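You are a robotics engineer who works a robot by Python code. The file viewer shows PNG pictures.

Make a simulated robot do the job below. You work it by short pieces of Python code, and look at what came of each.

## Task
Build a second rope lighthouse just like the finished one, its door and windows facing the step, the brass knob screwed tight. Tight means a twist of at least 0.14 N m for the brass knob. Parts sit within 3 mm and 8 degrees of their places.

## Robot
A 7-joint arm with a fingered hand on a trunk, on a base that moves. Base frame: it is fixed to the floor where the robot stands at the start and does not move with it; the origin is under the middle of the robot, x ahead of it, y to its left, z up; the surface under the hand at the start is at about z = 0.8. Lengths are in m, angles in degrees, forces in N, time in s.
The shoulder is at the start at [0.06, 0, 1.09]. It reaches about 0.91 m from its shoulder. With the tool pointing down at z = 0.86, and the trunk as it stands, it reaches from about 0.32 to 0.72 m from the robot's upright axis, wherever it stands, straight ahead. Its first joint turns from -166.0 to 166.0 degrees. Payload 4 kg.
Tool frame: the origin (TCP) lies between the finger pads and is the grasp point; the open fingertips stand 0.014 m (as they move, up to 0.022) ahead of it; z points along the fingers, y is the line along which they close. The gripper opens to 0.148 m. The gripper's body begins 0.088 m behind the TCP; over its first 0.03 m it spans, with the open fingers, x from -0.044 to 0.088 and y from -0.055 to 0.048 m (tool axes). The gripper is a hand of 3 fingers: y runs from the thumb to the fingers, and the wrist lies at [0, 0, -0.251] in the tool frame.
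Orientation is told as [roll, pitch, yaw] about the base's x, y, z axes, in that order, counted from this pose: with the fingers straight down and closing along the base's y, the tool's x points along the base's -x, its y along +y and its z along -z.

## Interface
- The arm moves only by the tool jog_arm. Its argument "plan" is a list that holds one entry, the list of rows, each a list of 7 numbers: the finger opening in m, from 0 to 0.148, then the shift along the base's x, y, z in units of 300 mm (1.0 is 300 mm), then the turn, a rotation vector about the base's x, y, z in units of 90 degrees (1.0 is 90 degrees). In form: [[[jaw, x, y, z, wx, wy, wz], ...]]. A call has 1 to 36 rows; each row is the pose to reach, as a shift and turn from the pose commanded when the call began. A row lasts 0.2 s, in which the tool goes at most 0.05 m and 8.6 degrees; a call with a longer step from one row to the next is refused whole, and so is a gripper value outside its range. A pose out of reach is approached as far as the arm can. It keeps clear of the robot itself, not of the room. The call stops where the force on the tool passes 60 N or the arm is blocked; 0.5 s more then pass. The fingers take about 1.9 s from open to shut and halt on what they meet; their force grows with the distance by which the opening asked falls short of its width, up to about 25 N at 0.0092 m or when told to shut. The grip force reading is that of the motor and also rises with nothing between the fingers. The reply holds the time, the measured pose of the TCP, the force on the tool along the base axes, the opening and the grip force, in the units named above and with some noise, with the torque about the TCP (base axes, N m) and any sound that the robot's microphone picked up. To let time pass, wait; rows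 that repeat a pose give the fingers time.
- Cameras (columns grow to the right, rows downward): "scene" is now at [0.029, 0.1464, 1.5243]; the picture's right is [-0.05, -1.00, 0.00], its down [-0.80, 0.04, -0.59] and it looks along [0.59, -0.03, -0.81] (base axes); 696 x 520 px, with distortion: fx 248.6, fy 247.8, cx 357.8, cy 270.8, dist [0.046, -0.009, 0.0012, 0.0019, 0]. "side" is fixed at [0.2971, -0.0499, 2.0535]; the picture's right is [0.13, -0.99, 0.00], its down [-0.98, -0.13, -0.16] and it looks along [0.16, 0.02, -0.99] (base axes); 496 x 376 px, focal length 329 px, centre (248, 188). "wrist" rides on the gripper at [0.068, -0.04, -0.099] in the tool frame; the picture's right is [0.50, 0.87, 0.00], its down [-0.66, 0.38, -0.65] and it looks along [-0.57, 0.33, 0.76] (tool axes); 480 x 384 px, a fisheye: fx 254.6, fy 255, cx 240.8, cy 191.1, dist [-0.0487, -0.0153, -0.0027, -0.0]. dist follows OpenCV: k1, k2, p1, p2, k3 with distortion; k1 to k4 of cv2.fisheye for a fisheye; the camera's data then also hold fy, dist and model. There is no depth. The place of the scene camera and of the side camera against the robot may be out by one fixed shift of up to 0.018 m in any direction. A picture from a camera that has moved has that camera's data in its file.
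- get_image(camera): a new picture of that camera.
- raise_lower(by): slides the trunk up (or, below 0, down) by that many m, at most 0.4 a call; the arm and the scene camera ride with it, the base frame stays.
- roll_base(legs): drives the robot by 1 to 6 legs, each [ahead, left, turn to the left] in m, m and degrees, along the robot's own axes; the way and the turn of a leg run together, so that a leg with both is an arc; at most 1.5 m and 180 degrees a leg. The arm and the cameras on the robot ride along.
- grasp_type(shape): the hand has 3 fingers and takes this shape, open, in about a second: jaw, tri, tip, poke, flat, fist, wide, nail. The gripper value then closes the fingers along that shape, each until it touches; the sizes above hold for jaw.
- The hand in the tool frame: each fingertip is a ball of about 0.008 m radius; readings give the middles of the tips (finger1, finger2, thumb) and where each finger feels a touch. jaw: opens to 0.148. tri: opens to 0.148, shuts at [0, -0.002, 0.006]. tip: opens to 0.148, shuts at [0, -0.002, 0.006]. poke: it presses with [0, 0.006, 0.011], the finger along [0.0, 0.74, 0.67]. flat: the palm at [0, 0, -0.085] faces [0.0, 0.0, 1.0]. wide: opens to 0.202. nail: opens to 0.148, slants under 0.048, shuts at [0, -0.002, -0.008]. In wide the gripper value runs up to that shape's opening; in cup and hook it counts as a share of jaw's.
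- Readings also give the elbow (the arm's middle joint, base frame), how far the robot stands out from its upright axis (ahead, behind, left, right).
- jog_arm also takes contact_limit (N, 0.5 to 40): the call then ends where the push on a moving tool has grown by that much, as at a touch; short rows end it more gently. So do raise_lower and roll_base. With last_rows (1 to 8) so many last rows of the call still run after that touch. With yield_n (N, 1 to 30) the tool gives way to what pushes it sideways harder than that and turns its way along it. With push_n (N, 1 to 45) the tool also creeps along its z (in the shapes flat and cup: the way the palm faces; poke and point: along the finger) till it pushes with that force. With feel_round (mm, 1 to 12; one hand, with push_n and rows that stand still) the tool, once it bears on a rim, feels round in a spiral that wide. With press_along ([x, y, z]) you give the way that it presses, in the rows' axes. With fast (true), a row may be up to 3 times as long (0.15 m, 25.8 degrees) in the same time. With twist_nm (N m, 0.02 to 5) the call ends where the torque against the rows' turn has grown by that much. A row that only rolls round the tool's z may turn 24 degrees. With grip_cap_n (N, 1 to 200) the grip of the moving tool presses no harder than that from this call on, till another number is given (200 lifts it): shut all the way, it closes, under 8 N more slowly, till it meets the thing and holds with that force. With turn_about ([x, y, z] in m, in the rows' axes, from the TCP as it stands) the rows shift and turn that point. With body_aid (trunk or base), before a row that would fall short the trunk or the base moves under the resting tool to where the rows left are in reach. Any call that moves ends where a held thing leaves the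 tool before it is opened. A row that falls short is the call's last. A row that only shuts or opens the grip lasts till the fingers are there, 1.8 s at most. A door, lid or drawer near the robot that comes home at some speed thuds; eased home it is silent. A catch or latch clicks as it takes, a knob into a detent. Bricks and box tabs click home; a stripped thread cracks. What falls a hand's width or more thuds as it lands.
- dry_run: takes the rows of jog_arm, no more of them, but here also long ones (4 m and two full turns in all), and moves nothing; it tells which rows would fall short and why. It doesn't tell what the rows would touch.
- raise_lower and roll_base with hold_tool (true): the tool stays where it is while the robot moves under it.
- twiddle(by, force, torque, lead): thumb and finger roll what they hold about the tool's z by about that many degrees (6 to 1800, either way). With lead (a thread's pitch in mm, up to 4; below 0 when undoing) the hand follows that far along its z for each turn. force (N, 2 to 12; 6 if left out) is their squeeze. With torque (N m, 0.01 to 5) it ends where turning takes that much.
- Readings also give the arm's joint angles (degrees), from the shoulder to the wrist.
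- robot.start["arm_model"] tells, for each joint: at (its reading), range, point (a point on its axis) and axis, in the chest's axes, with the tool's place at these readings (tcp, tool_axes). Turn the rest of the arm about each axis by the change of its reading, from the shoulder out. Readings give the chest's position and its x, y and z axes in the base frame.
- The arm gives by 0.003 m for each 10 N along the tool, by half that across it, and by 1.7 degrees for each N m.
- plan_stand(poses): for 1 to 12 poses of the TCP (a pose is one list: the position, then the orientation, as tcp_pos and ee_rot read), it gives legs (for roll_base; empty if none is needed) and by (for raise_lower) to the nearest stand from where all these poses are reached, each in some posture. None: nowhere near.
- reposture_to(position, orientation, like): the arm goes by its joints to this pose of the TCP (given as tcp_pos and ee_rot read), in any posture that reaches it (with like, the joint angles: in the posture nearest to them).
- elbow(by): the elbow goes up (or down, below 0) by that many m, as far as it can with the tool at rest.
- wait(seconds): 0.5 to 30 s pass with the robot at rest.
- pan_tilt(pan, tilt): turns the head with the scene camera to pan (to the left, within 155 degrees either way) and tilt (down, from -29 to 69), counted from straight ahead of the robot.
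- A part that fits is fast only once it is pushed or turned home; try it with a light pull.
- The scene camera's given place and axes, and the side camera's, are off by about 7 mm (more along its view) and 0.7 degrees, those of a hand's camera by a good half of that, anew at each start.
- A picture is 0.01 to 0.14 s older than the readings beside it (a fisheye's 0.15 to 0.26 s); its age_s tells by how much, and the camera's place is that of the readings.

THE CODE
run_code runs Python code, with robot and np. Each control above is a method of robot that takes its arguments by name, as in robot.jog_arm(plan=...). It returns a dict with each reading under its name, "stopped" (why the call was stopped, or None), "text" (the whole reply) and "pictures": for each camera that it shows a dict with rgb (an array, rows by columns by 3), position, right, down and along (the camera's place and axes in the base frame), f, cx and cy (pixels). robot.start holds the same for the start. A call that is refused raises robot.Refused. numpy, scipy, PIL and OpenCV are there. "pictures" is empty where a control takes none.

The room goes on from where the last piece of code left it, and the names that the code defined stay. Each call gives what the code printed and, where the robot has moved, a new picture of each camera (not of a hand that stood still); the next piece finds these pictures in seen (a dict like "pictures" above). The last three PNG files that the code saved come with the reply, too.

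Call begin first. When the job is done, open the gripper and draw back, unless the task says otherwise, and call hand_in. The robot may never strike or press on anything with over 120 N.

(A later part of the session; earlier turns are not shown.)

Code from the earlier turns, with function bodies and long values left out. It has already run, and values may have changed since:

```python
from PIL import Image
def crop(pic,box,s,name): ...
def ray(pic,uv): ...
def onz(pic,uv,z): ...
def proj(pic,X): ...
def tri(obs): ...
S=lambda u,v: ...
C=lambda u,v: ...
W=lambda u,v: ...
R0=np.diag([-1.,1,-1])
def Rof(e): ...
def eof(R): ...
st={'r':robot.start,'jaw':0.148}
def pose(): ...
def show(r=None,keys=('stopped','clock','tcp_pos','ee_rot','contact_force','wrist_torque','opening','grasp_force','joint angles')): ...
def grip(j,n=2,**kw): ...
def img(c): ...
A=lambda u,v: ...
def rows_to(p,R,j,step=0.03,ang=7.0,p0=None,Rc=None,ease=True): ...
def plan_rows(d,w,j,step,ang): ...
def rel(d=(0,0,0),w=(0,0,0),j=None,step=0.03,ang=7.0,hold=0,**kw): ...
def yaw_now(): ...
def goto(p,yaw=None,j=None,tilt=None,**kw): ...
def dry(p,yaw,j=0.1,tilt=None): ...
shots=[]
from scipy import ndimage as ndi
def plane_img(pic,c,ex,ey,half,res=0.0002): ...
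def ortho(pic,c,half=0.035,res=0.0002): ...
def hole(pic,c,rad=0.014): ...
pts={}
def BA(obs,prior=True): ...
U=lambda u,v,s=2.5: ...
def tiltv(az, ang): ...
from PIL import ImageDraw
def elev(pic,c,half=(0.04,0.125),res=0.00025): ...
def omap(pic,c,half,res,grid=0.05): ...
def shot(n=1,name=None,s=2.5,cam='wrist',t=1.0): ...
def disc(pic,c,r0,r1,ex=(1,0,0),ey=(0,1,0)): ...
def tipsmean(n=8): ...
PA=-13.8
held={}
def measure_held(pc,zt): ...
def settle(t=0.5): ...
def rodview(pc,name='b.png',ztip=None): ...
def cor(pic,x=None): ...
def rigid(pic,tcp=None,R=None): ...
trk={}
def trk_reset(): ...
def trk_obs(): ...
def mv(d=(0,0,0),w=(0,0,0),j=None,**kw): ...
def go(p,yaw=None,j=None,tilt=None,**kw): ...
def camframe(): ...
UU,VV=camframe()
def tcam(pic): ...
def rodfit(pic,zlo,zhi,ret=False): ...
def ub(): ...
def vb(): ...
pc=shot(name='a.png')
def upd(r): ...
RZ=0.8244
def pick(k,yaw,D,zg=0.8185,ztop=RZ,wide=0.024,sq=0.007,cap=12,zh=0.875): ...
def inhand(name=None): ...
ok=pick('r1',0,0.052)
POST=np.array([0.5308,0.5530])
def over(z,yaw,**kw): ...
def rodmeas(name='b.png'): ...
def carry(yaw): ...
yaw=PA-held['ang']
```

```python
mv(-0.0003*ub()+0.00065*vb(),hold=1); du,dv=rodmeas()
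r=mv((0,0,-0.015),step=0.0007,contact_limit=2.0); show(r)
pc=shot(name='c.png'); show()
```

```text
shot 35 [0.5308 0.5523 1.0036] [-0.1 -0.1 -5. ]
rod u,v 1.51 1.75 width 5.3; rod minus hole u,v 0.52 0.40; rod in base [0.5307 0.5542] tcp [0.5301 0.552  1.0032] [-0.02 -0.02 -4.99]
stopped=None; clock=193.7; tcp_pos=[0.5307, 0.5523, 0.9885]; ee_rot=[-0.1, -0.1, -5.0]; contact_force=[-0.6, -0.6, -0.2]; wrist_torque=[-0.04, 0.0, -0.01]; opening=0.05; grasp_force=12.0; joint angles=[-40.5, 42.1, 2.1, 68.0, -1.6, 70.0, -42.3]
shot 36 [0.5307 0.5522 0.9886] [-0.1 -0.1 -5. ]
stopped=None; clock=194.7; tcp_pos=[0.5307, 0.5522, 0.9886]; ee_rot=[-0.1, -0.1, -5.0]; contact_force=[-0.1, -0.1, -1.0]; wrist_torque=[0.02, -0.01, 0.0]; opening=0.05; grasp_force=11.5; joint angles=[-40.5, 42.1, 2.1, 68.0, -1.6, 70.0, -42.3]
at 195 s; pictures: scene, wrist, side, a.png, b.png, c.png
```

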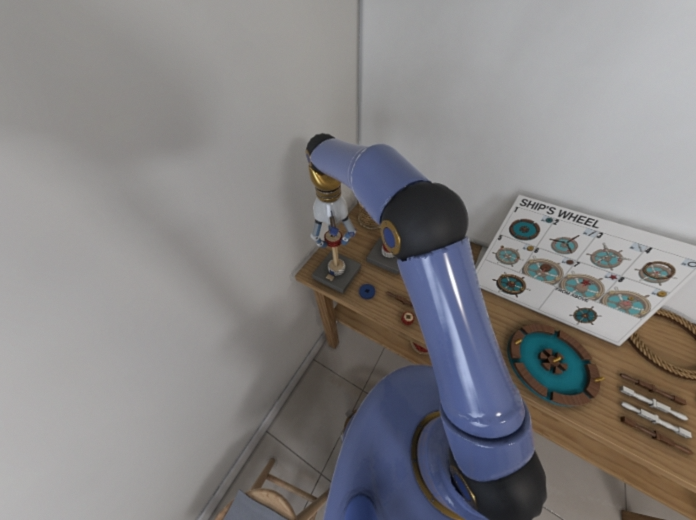

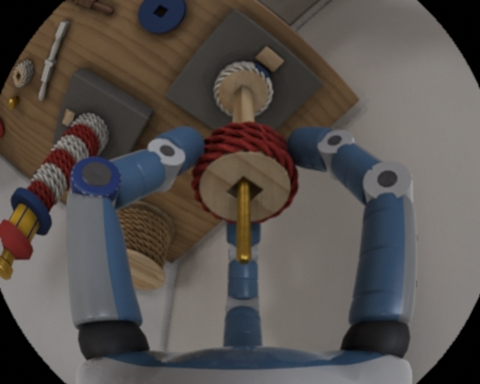

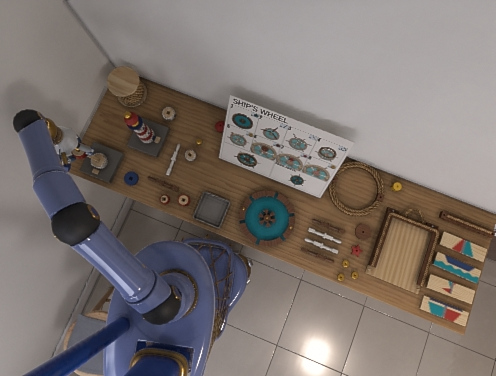

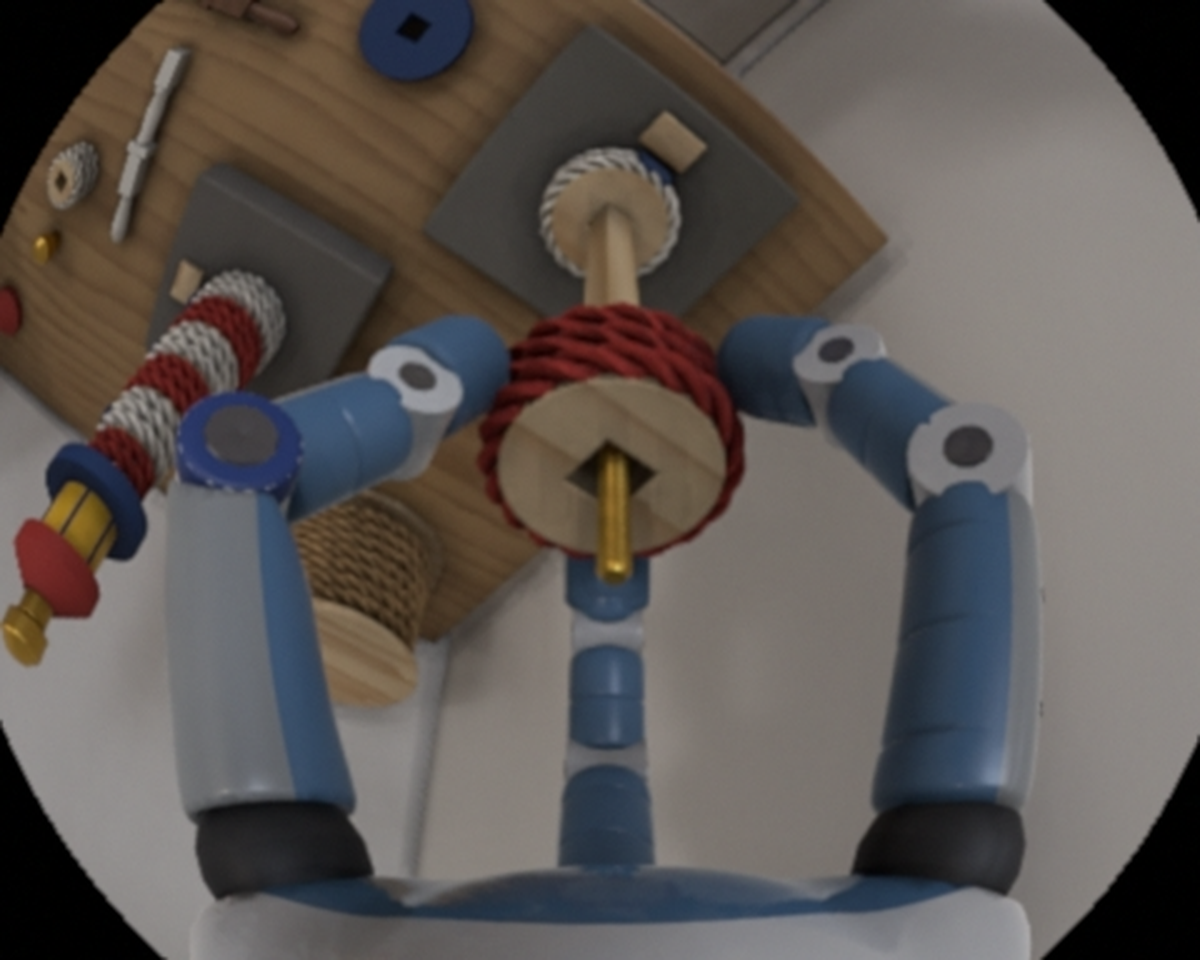

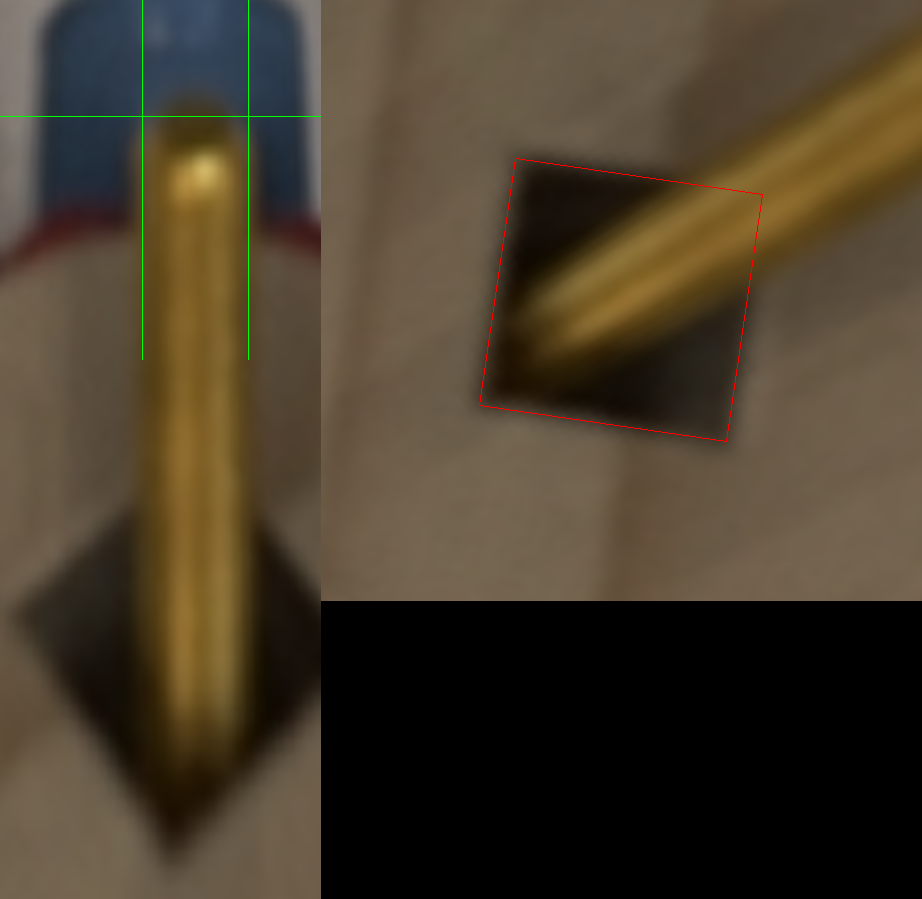

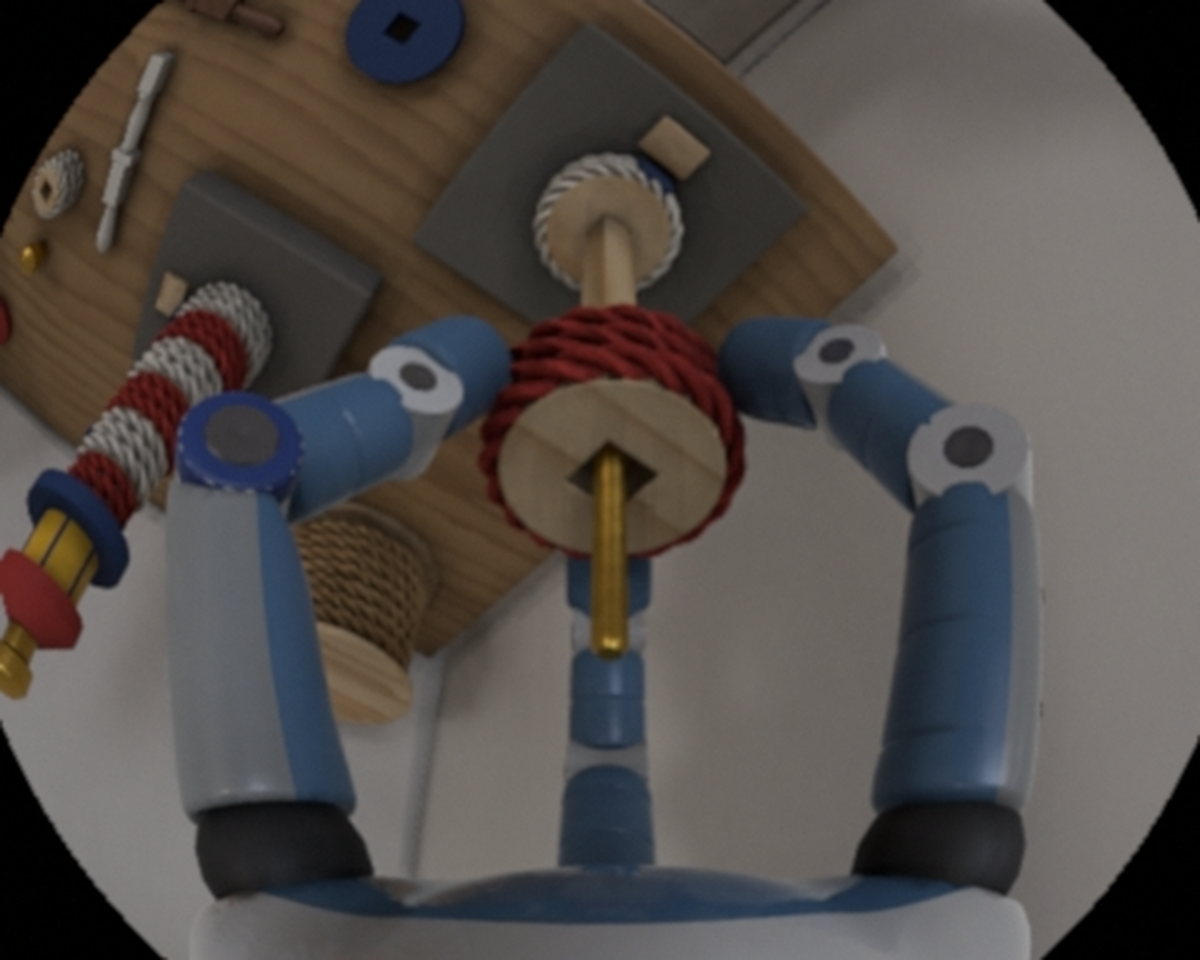

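```python
r=mv((0,0,0.954-trk['p'][2]),step=0.002,contact_limit=2.5); show(r)
pc=shot(name='a.png',t=0.5)
if not r['stopped']:
    r=grip(0.07,3); show(r)
    mv((0,0,0.11),step=0.015); pc=shot(name='b.png'); show()
```

```text
stopped=None; clock=198.9; tcp_pos=[0.531, 0.5522, 0.9548]; ee_rot=[-0.1, -0.1, -5.0]; contact_force=[0.8, 0.3, -0.4]; wrist_torque=[0.0, -0.03, -0.02]; opening=0.0487; grasp_force=12.3; joint angles=[-40.5, 43.9, 2.2, 70.7, -1.9, 65.4, -42.2]
shot 37 [0.531  0.5522 0.9548] [-0.1 -0.1 -5. ]
stopped=None; clock=201.2; tcp_pos=[0.531, 0.5522, 0.9549]; ee_rot=[-0.1, -0.1, -5.0]; contact_force=[-0.5, 0.3, -0.3]; wrist_torque=[-0.03, 0.02, 0.01]; opening=0.0691; grasp_force=0.0; joint angles=[-40.5, 43.9, 2.2, 70.7, -1.8, 65.4, -42.1]
shot 38 [0.5305 0.5521 1.0626] [-0.1 -0.1 -5. ]
stopped=None; clock=204.5; tcp_pos=[0.5305, 0.5521, 1.0626]; ee_rot=[-0.1, -0.1, -5.0]; contact_force=[0.7, 0.4, 0.6]; wrist_torque=[0.03, -0.02, -0.01]; opening=0.0691; grasp_force=0.0; joint angles=[-40.2, 39.9, 2.9, 58.4, -2.0, 81.7, -42.2]
at 205 s; pictures: scene, wrist, side, a.png, b.png
```

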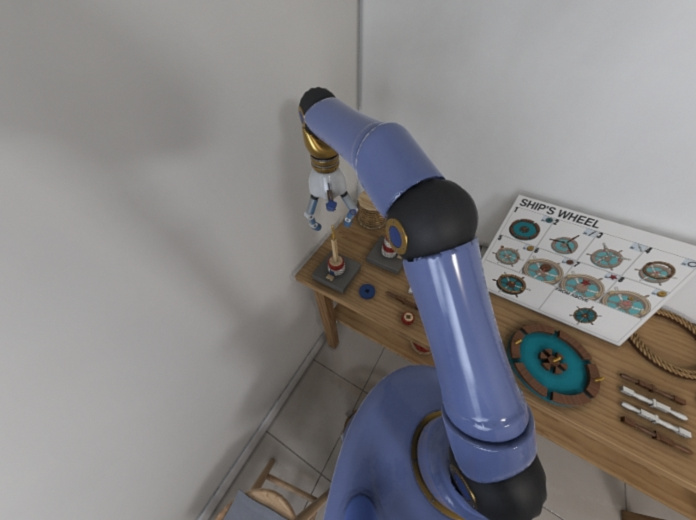

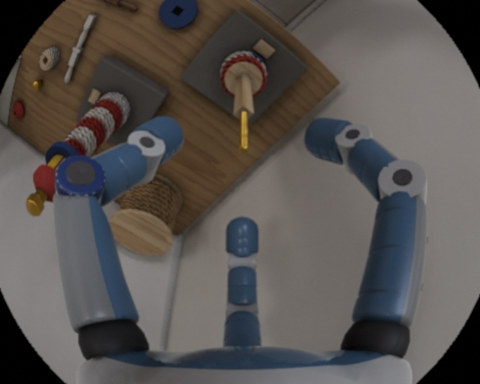

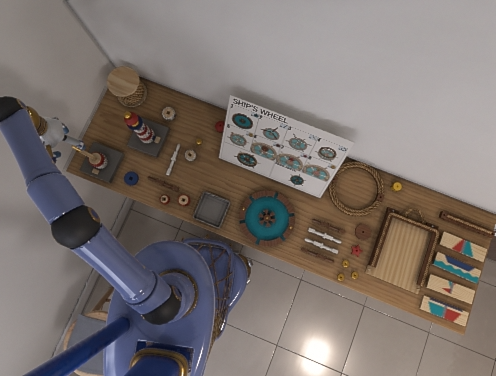

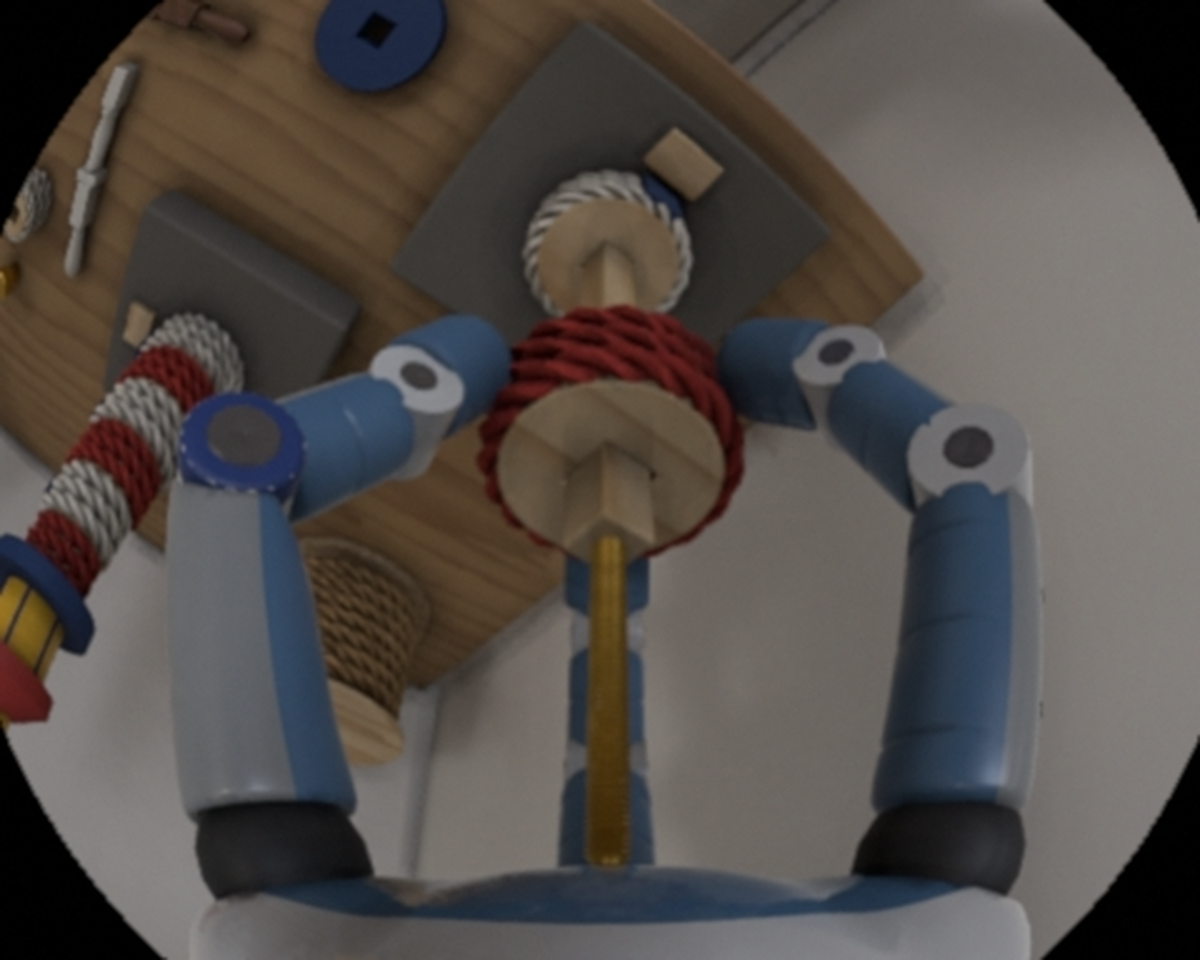

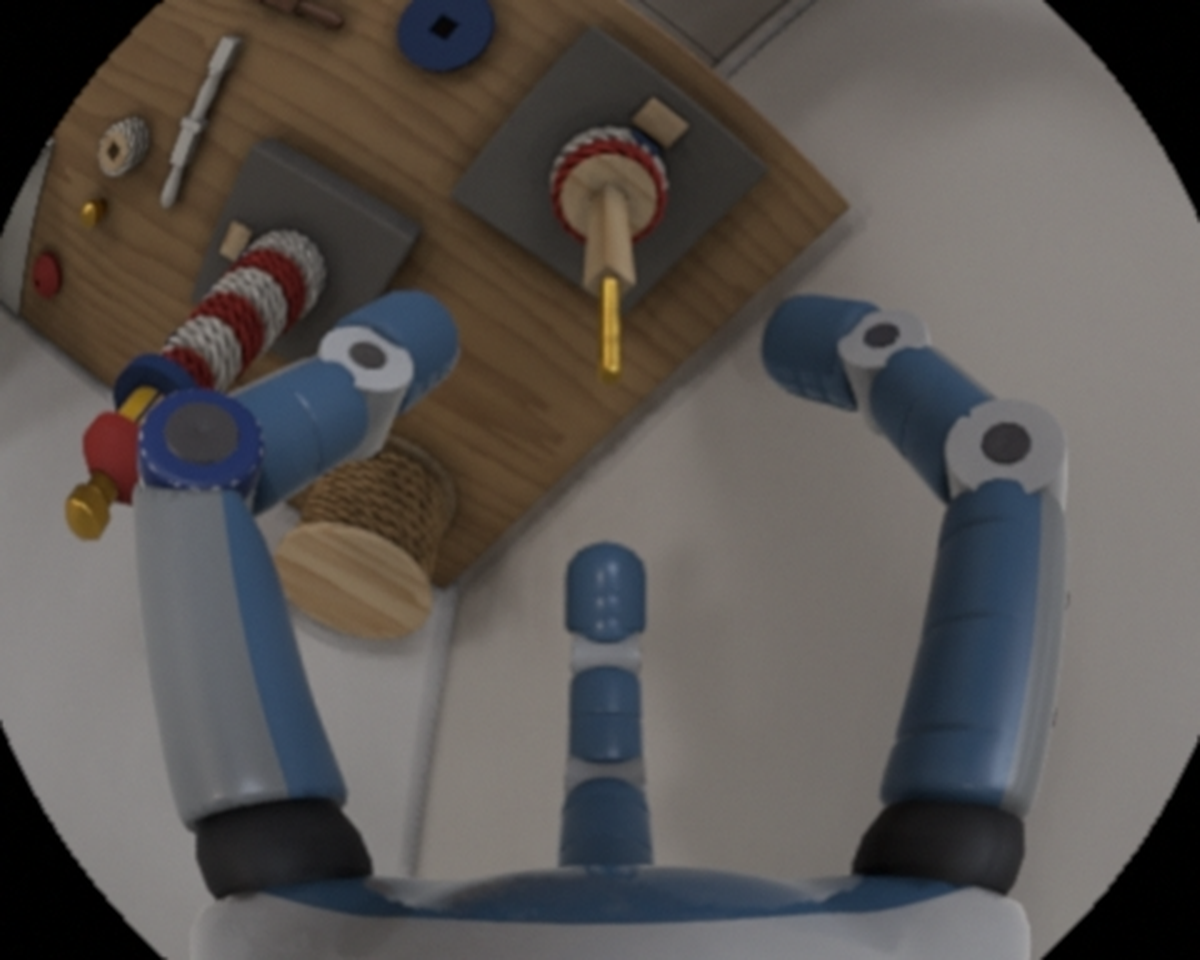

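```python
POST=np.array([0.5305,0.5536])
go((0.51,0.45,1.11),10); go((0.58,0.24,1.08),60); go((0.72,0.25,0.92),70,j=0.07); show()
for z in (0.915,0.875,0.8185): print(z,dry((0.7592,0.3305,z),70))
```

```text
stopped=None; clock=211.3; tcp_pos=[0.7198, 0.2484, 0.9193]; ee_rot=[0.1, 0.1, 69.9]; contact_force=[-0.7, 0.1, -0.6]; wrist_torque=[0.0, 0.0, -0.01]; opening=0.0693; grasp_force=0.1; joint angles=[-4.2, 57.2, 6.6, 52.3, -6.0, 70.9, -150.1]
0.915 would fall short: row 9, 10 (row 9: the arm is stretched; short by 0.011 m and 0.0 degrees; no clear posture reaches the last pose from here; it does with the base 0.1 m ahead and 0.0 to the left; it does with the tool turned by [6.0, -14.0, 0.0] degrees about the base axes; with body_aid the robot looks for a place from which the rows are in reach)
fingertips at the last pose, as now bent (base frame): [[0.727, 0.304, 0.91], [0.752, 0.374, 0.91], [0.8, 0.317, 0.91]]
0.875 would fall short: row 9, 10 (row 9: the arm is stretched; short by 0.006 m and 0.0 degrees; no clear posture reaches the last pose from here; it does with the base 0.1 m ahead and 0.0 to the left; it does with the tool turned by [6.0, -14.0, 0.0] degrees about the base axes; with body_aid the robot looks for a place from which the rows are in reach)
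fingertips at the last pose, as now bent (base frame): [[0.727, 0.304, 0.87], [0.752, 0.374, 0.87], [0.8, 0.317, 0.87]]
0.8185 would fall short: row 9, 10 (row 9: the arm is stretched; short by 0.005 m and 0.0 degrees; no clear posture reaches the last pose from here; it does with the base 0.1 m ahead and 0.0 to the left; it does with the tool turned by [6.0, -14.0, 0.0] degrees about the base axes; with body_aid the robot looks for a place from which the rows are in reach)
fingertips at the last pose, as now bent (base frame): [[0.727, 0.304, 0.813], [0.752, 0.374, 0.813], [0.8, 0.317, 0.814]]
at 211 s; pictures: scene, wrist, side
```

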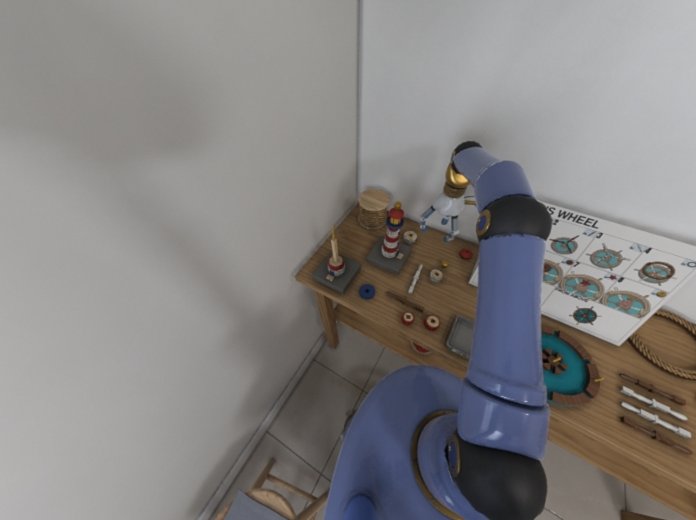

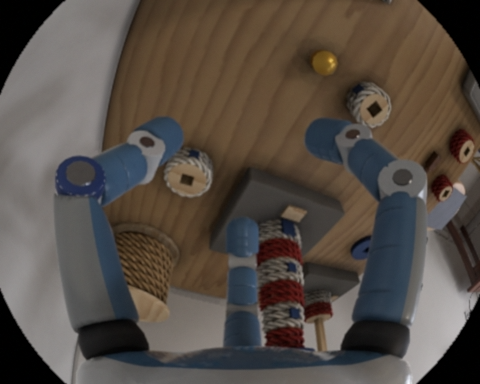

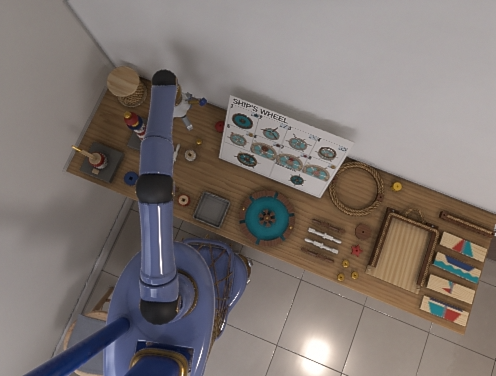

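```python
nn=np.array([0.969,-0.247,0]); tt=np.array([0.247,0.969,0])
X,e=tri([(cor(shots[4]),U(468,670)),(cor(shots[3]),U(75,368)),(cor(shots[1]),U(1132,362)),(cor(shots[10]),U(1076,100))]); print('plate',X,e,X@nn)
print('table edge',[(onz(cor(shots[4]),U(*uv),0.8)@nn).round(3) for uv in [(350,425),(580,540),(800,635)]])
# silhouette of the shell in shot 10 and 9, seen from the side
for i,uvs in ((10,[(1072,60),(1078,130),(1100,200),(1150,275)]),(9,[(1130,205),(1090,260),(1082,330)])):
    pc=cor(shots[i]); d=ray(pc,[U(*uv) for uv in uvs]); p=pc['position']
    for q in d:
        s=((0.13-p[1])/q[1]) if abs(q[1])>0.2 else None
        print(i,p,q,[( (p+q*(z-p[2])/q[2])@nn).round(3) for z in (0.8,0.85)])
```

```text
plate [0.2704 0.2113 0.8547] [array([-0.3,  1. ]), array([-0.2, -0.8]), array([-0.4, -0.3]), array([-0.3, -0.6])] 0.2097871307773955
table edge [np.float64(0.295), np.float64(0.294), np.float64(0.299)]
10 [0.5873 0.1933 1.2091] [-0.6672 -0.0277 -0.7444] [np.float64(0.17), np.float64(0.213)]
10 [0.5873 0.1933 1.2091] [-0.6659  0.0896 -0.7407] [np.float64(0.153), np.float64(0.198)]
10 [0.5873 0.1933 1.2091] [-0.6859  0.1886 -0.7028] [np.float64(0.107), np.float64(0.158)]
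10 [0.5873 0.1933 1.2091] [-0.7419  0.2665 -0.6153] [np.float64(-0.0), np.float64(0.063)]
9 [0.5716 0.4599 1.1832] [-0.605  -0.4384 -0.6646] [np.float64(0.165), np.float64(0.201)]
9 [0.5716 0.4599 1.1832] [-0.648  -0.3221 -0.6902] [np.float64(0.136), np.float64(0.176)]
9 [0.5716 0.4599 1.1832] [-0.7121 -0.2397 -0.6599] [np.float64(0.074), np.float64(0.122)]
at 211 s; pictures: none, as the robot has not moved
```

```python
go((0.66,0.235,0.93),70)
r=upd(robot.roll_base(legs=[[0.035,0.008,0]])); show(r,('stopped','tcp_pos','ee_rot','robot x, y, heading','stands out')); settle(); trk_reset()
for z in (0.915,0.8185): print(z,dry((0.7592,0.3305,z),70))
go((0.745,0.26,0.92),70); go((0.757,0.31,0.90),70,step=0.015); go((0.7592,0.3305,0.88),70,step=0.01); show()
pc=shot(name='a.png'); print(hole(pc,pts['w2'])[:3])
```

```text
stopped=None; tcp_pos=[0.6946, 0.2415, 0.9295]; ee_rot=[0.0, 0.1, 69.9]; robot x, y, heading=[0.0809, 0.1822, 0.2]; stands out=[0.691, 0.332, 0.341, 0.31]
0.915 every row is in reach
fingertips at the last pose, as now bent (base frame): [[0.727, 0.303, 0.91], [0.752, 0.373, 0.91], [0.8, 0.316, 0.91]]
0.8185 every row is in reach
fingertips at the last pose, as now bent (base frame): [[0.727, 0.303, 0.813], [0.752, 0.373, 0.813], [0.8, 0.316, 0.813]]
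stopped=None; clock=217.8; tcp_pos=[0.7583, 0.3303, 0.8801]; ee_rot=[0.0, -0.3, 70.1]; contact_force=[0.6, 0.8, 0.3]; wrist_torque=[-0.05, -0.01, 0.0]; opening=0.0693; grasp_force=0.0; joint angles=[-10.4, 64.3, 7.9, 45.3, -7.4, 70.7, -143.8]
shot 39 [0.7583 0.3303 0.88  ] [ 0.  -0.2 70.1]
(array([0.7593, 0.3304, 0.826 ]), np.float64(-10.231667858884903), np.float64(0.012338557452149745))
at 219 s; pictures: scene, wrist, side, a.png
```

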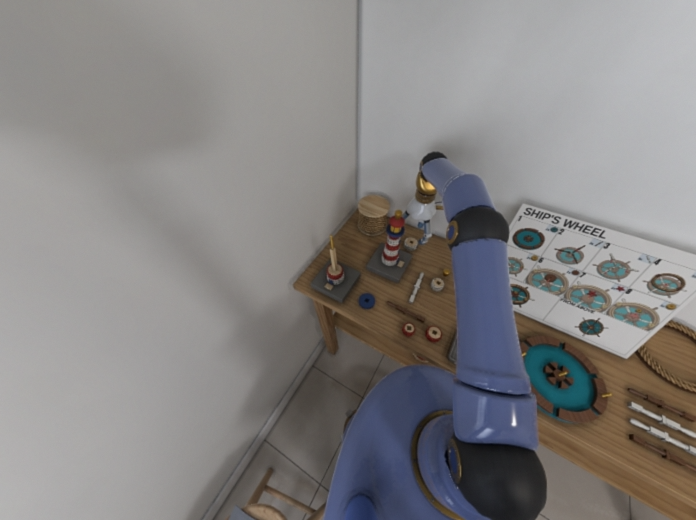

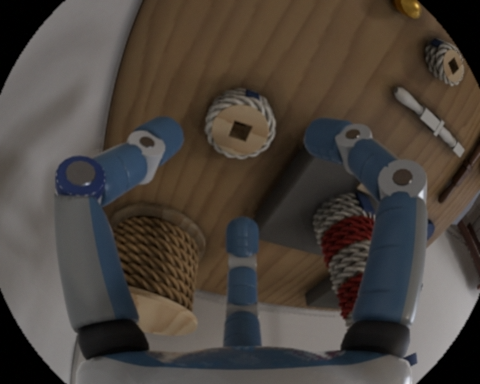

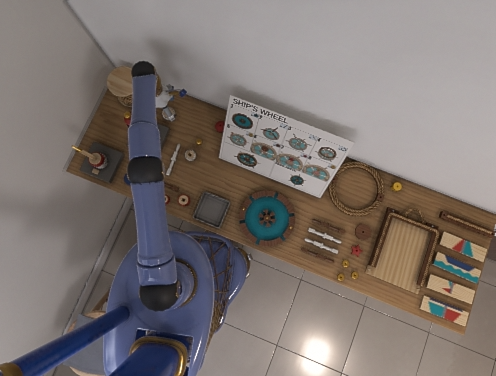

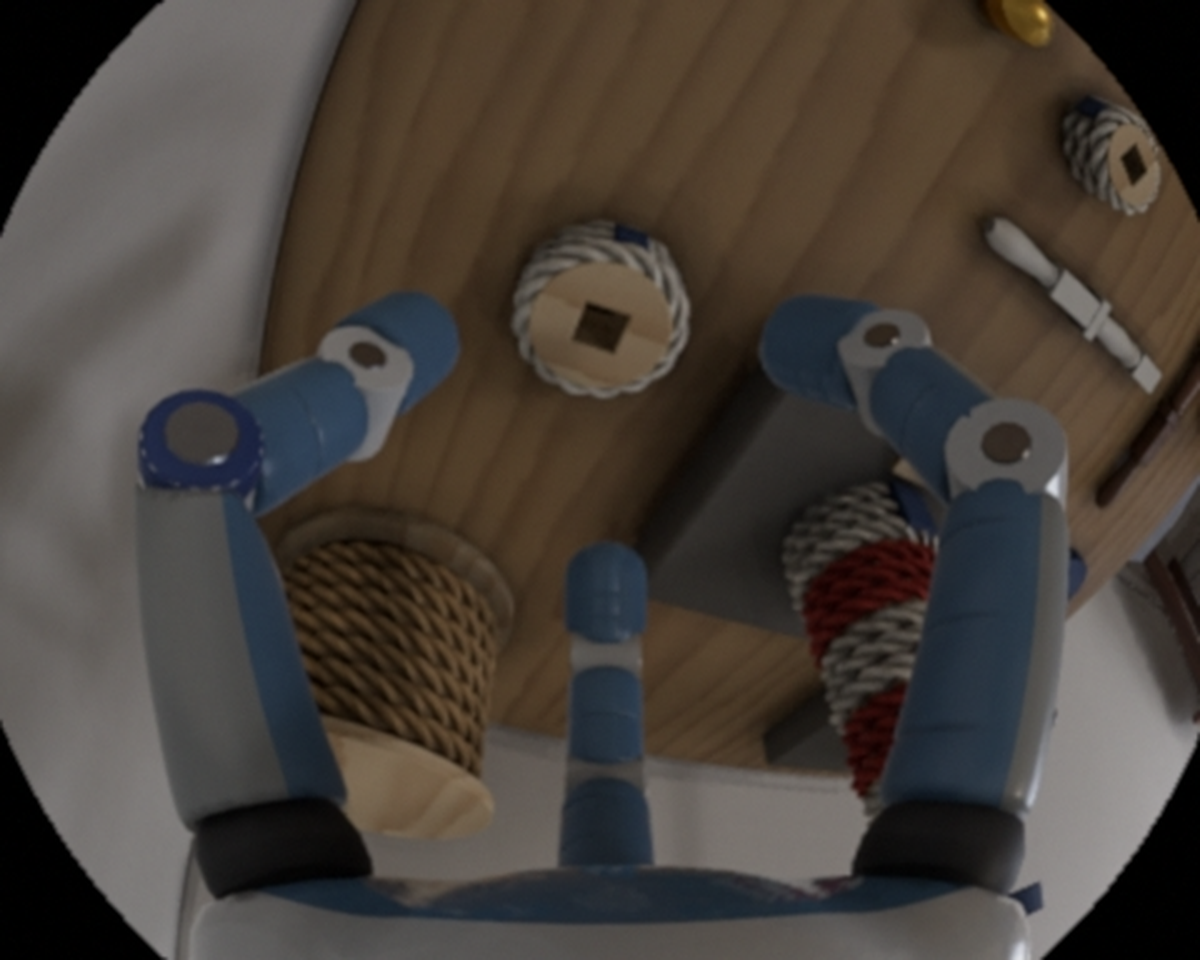

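```python
def pick(k,yaw,D,zg=0.8185,ztop=RZ,wide=0.022,sq=0.007,cap=12,zh=0.875):
    c=pts[k].copy(); c[2]=ztop
    if trk['p'][2]>zh+0.05: r=go((c[0],c[1],zh+0.04),yaw,j=D+wide)
    r=go((c[0],c[1],zh),yaw,j=D+wide,step=0.015)
    pc=shot(t=0.6); cen,a,sz,im,m=hole(rigid(shots[-1],trk['p'],trk['R']),c); print('hover',cen,round(a,1),round(sz*1000,1))
    if np.linalg.norm(cen-c)>0.004: print('far from the expected'); return False
    r=go((cen[0],cen[1],ztop+0.02),yaw,step=0.012,contact_limit=4)
    if r['stopped']: return False
    r=go((cen[0],cen[1],zg),yaw,step=0.005,contact_limit=3)
    if r['stopped']: return False
    pc=shot(t=0.6); cen,a,sz,im,m=hole(rigid(shots[-1],trk['p'],trk['R']),c); print('down',cen-trk['p'],round(a,1),round(sz*1000,1))
    held['zt']=-(ztop-trk['p'][2])
    r=grip(D-sq-0.003,4,grip_cap_n=cap); show(r); print(r.get('touch'))
    return True
ok=pick('w2',70,0.047)
if ok:
    inhand(); mv((0,0,0.03),step=0.008); show(); inhand('a.png')
    go((0.745,0.26,0.89),70,step=0.015); show()
```

```text
shot 40 [0.7582 0.3299 0.8758] [ 0.  -0.2 70.1]
hover [0.7598 0.3316 0.8244] -10.4 12.6
shot 41 [0.7601 0.332  0.8193] [ 0.  -0.2 70.1]
down [-0.0005  0.0003  0.0058] -10.0 12.6
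stopped=None; clock=225.9; tcp_pos=[0.7601, 0.332, 0.8192]; ee_rot=[0.0, -0.2, 70.1]; contact_force=[0.6, -0.1, -0.6]; wrist_torque=[-0.03, 0.0, 0.0]; opening=0.0462; grasp_force=12.1; joint angles=[-10.6, 70.1, 7.9, 44.8, -8.1, 65.3, -143.5]
[[0.021, 0.0126, 0.0045], [-0.0207, 0.0126, 0.0046], [0.0, -0.0234, 0.0054]]
shot 42 [0.7601 0.332  0.8192] [ 0.  -0.2 70.1]
in hand: u,v (mm) 0.88 1.48 angle 10.7 size 12.67
stopped=None; clock=228.0; tcp_pos=[0.7602, 0.3311, 0.8494]; ee_rot=[-0.1, -0.3, 70.1]; contact_force=[0.1, 0.5, 0.1]; wrist_torque=[0.0, 0.0, 0.01]; opening=0.0462; grasp_force=12.0; joint angles=[-10.4, 67.2, 8.2, 45.2, -8.1, 67.8, -143.5]
shot 43 [0.7602 0.3311 0.8491] [ 0.  -0.2 70.1]
in hand: u,v (mm) 0.88 1.48 angle 10.8 size 12.64
stopped=None; clock=230.6; tcp_pos=[0.7444, 0.2598, 0.8891]; ee_rot=[0.0, -0.3, 70.1]; contact_force=[0.1, -0.3, -0.2]; wrist_torque=[-0.01, -0.01, -0.01]; opening=0.0462; grasp_force=11.5; joint angles=[-3.0, 56.9, 9.0, 58.6, -8.1, 65.0, -148.8]
at 231 s; pictures: scene, wrist, side, a.png
```

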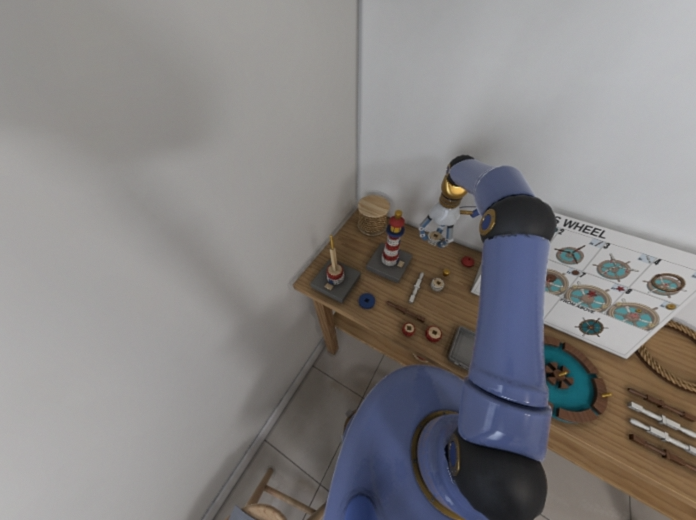

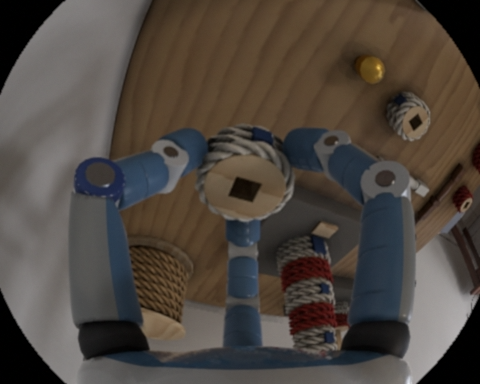

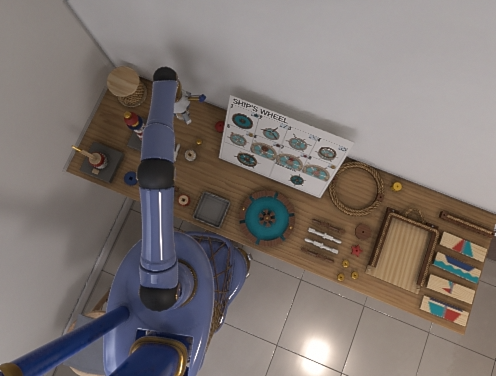

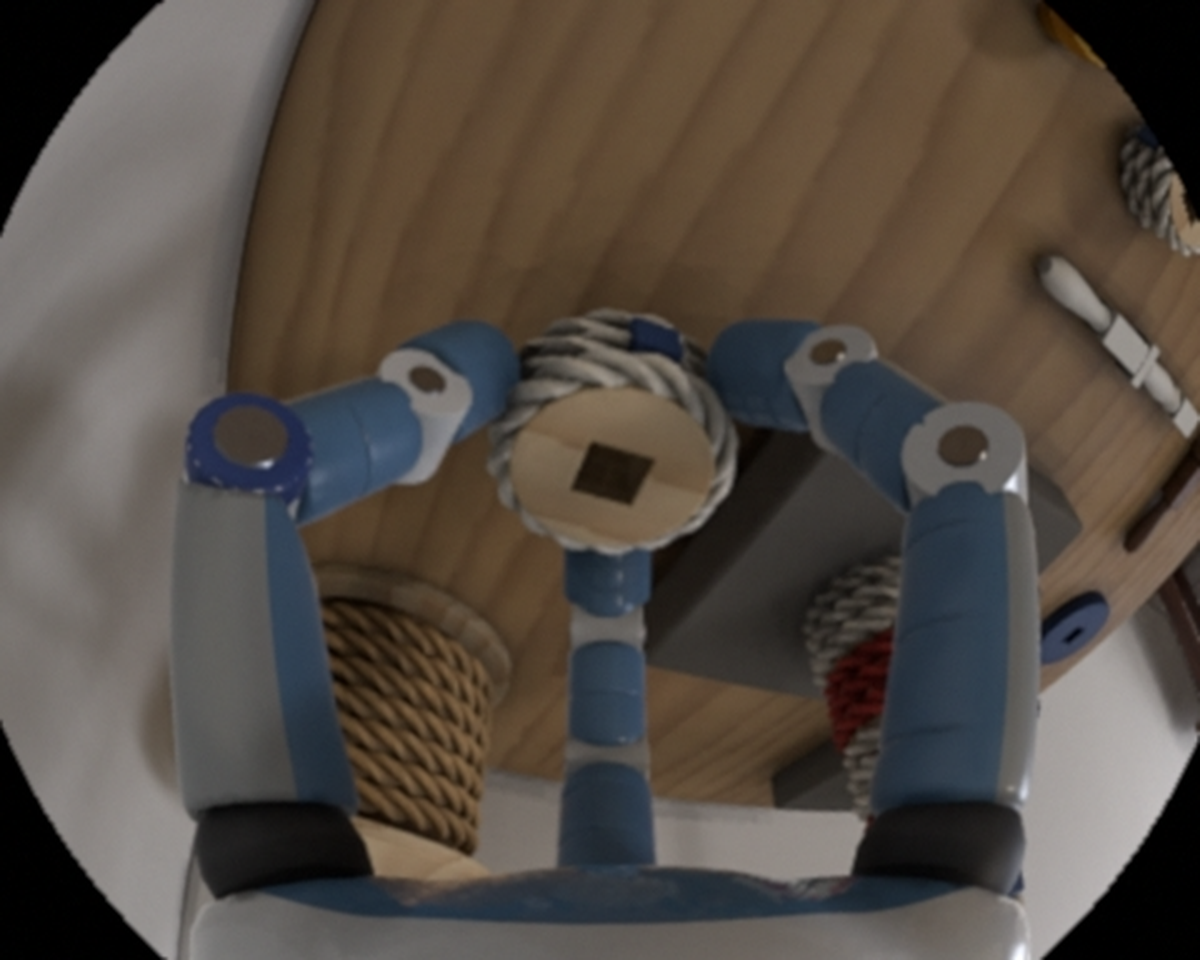

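```python
go((0.60,0.22,1.0),45)
yaw=166.2-(180+held['ang']); print(yaw)
r=carry(yaw); du,dv=rodmeas()
```

```text
-24.551570935053377
shot 44 [0.5297 0.5526 1.0998] [  0.2  -0.  -24.5]
in hand: u,v (mm) 0.81 1.59 angle 11.6 size 12.29
stopped=None; clock=242.2; tcp_pos=[0.5294, 0.5531, 1.0044]; ee_rot=[0.1, 0.0, -24.5]; contact_force=[0.0, 0.4, 0.0]; wrist_torque=[0.0, -0.01, 0.01]; opening=0.0459; grasp_force=11.7; joint angles=[-38.1, 35.6, 8.5, 77.1, -5.3, 67.5, -18.5]
shot 45 [0.5294 0.5531 1.0045] [  0.2  -0.  -24.5]
rod u,v 1.63 1.12 width 5.5; rod minus hole u,v 0.82 -0.46; rod in base [0.5313 0.5534] tcp [0.5298 0.5521 1.0033] [  0.01   0.   -24.55]
at 243 s; pictures: scene, wrist, side, a.png, b.png
```

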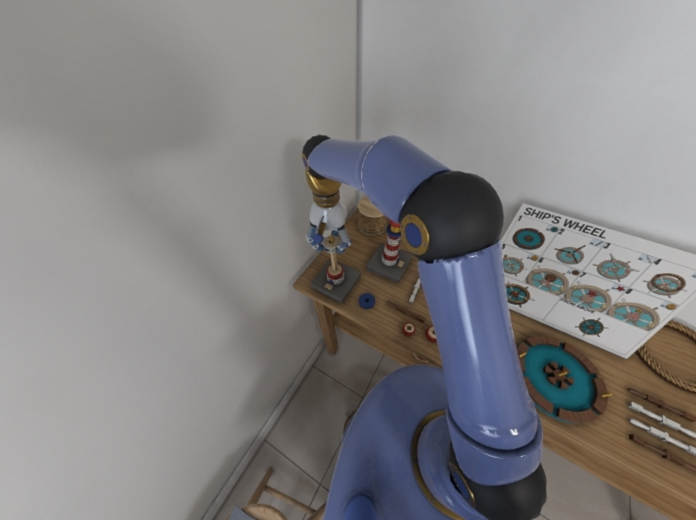

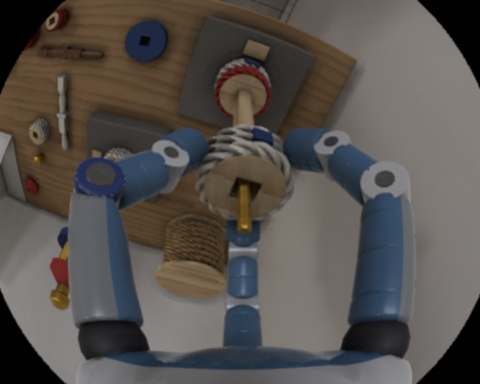

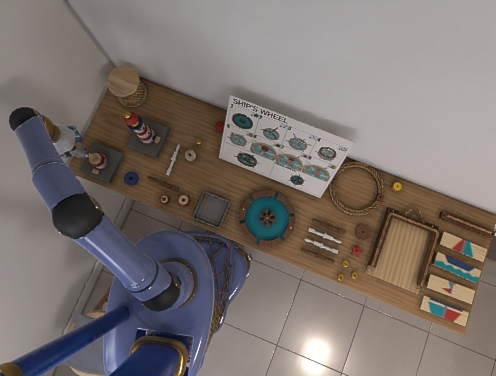

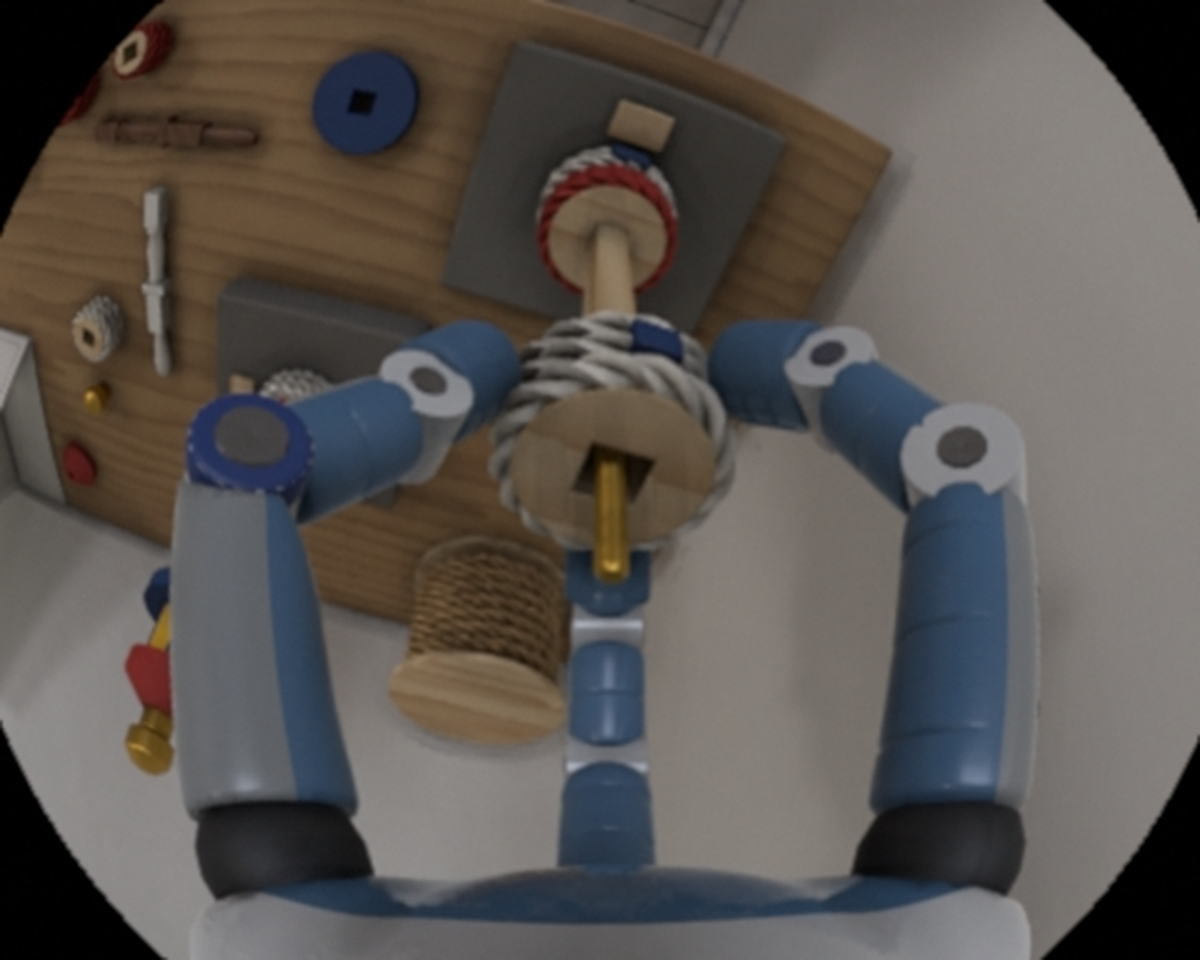

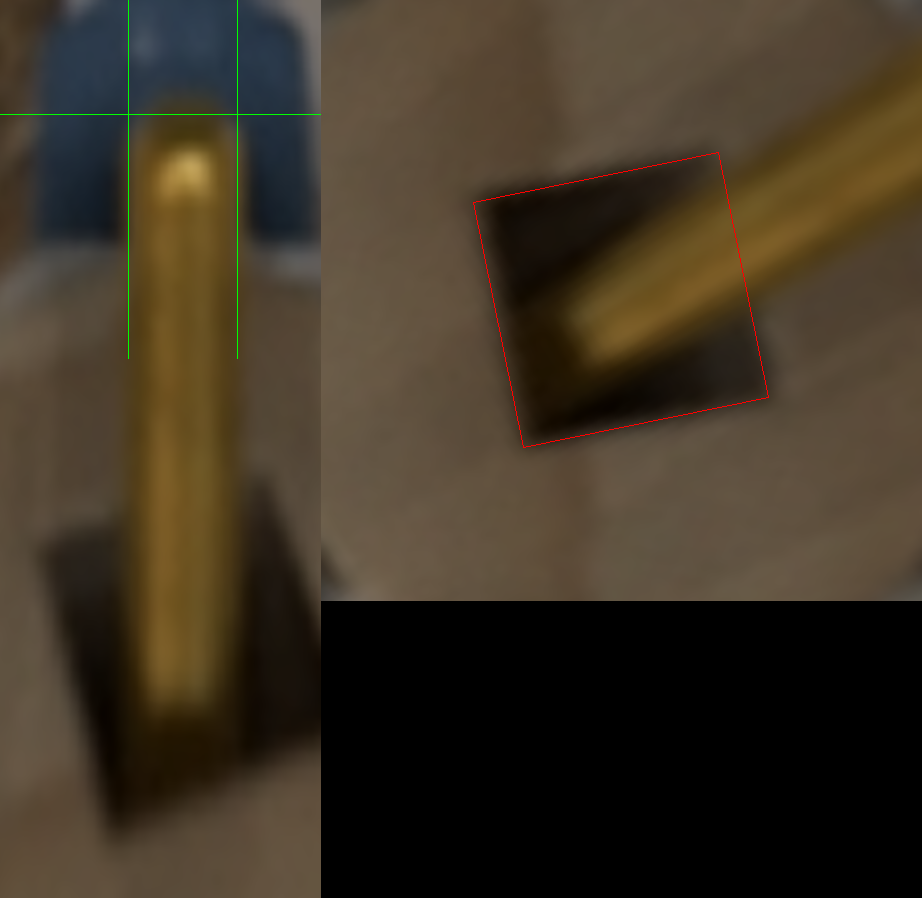

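```python
def insert(zrel,openw,up=1.075):
    z0=trk['p'][2]
    r=mv((0,0,-0.015),step=0.0007,contact_limit=2.0); show(r)
    if r['stopped']: shot(name='a.png'); return False
    r=mv((0,0,zrel-trk['p'][2]),step=0.002,contact_limit=2.5); show(r)
    pc=shot(name='a.png',t=0.5)
    if r['stopped']: return False
    r=grip(openw,3); show(r)
    mv((0,0,up-trk['p'][2]),step=0.015); pc=shot(name='b.png'); show()
    return True
mv(0.0004*ub()-0.00045*vb(),(0,0,-0.6),hold=1); st['yaw']-=0.6; du,dv=rodmeas('c.png')
if abs(du)<0.001 and abs(dv)<0.0006: insert(0.954,0.066)
```

```text
shot 46 [0.53   0.5524 1.0029] [  0.2   0.  -25.1]
rod u,v 1.69 1.98 width 5.7; rod minus hole u,v 0.88 0.39; rod in base [0.5317 0.5539] tcp [0.5302 0.5518 1.0033] [  0.04   0.   -25.14]
stopped=None; clock=249.0; tcp_pos=[0.5306, 0.5508, 0.9886]; ee_rot=[0.2, 0.0, -25.1]; contact_force=[0.2, -0.8, -0.5]; wrist_torque=[-0.02, 0.0, 0.02]; opening=0.0459; grasp_force=12.4; joint angles=[-38.0, 36.3, 8.4, 78.6, -5.4, 65.3, -18.1]
stopped=None; clock=253.4; tcp_pos=[0.5303, 0.5508, 0.9533]; ee_rot=[0.2, 0.0, -25.1]; contact_force=[0.6, 1.2, 0.0]; wrist_torque=[0.01, -0.04, -0.04]; opening=0.0459; grasp_force=11.9; joint angles=[-39.3, 38.3, 6.2, 81.3, -4.4, 60.5, -18.7]
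shot 47 [0.5304 0.551  0.9529] [  0.1   0.  -25.1]
stopped=None; clock=255.6; tcp_pos=[0.5304, 0.5509, 0.953]; ee_rot=[0.2, 0.0, -25.1]; contact_force=[0.8, 0.4, 0.1]; wrist_torque=[0.0, -0.04, 0.0]; opening=0.0661; grasp_force=0.0; joint angles=[-39.3, 38.4, 6.2, 81.1, -4.4, 60.5, -18.6]
shot 48 [0.5299 0.5502 1.0739] [  0.2   0.  -25.1]
stopped=None; clock=259.2; tcp_pos=[0.5299, 0.5502, 1.0739]; ee_rot=[0.2, 0.0, -25.1]; contact_force=[-0.8, -0.1, 0.3]; wrist_torque=[0.01, -0.01, 0.02]; opening=0.0662; grasp_force=0.0; joint angles=[-39.1, 32.7, 7.2, 68.8, -3.9, 78.5, -19.2]
at 259 s; pictures: scene, wrist, side, c.png, a.png, b.png
```

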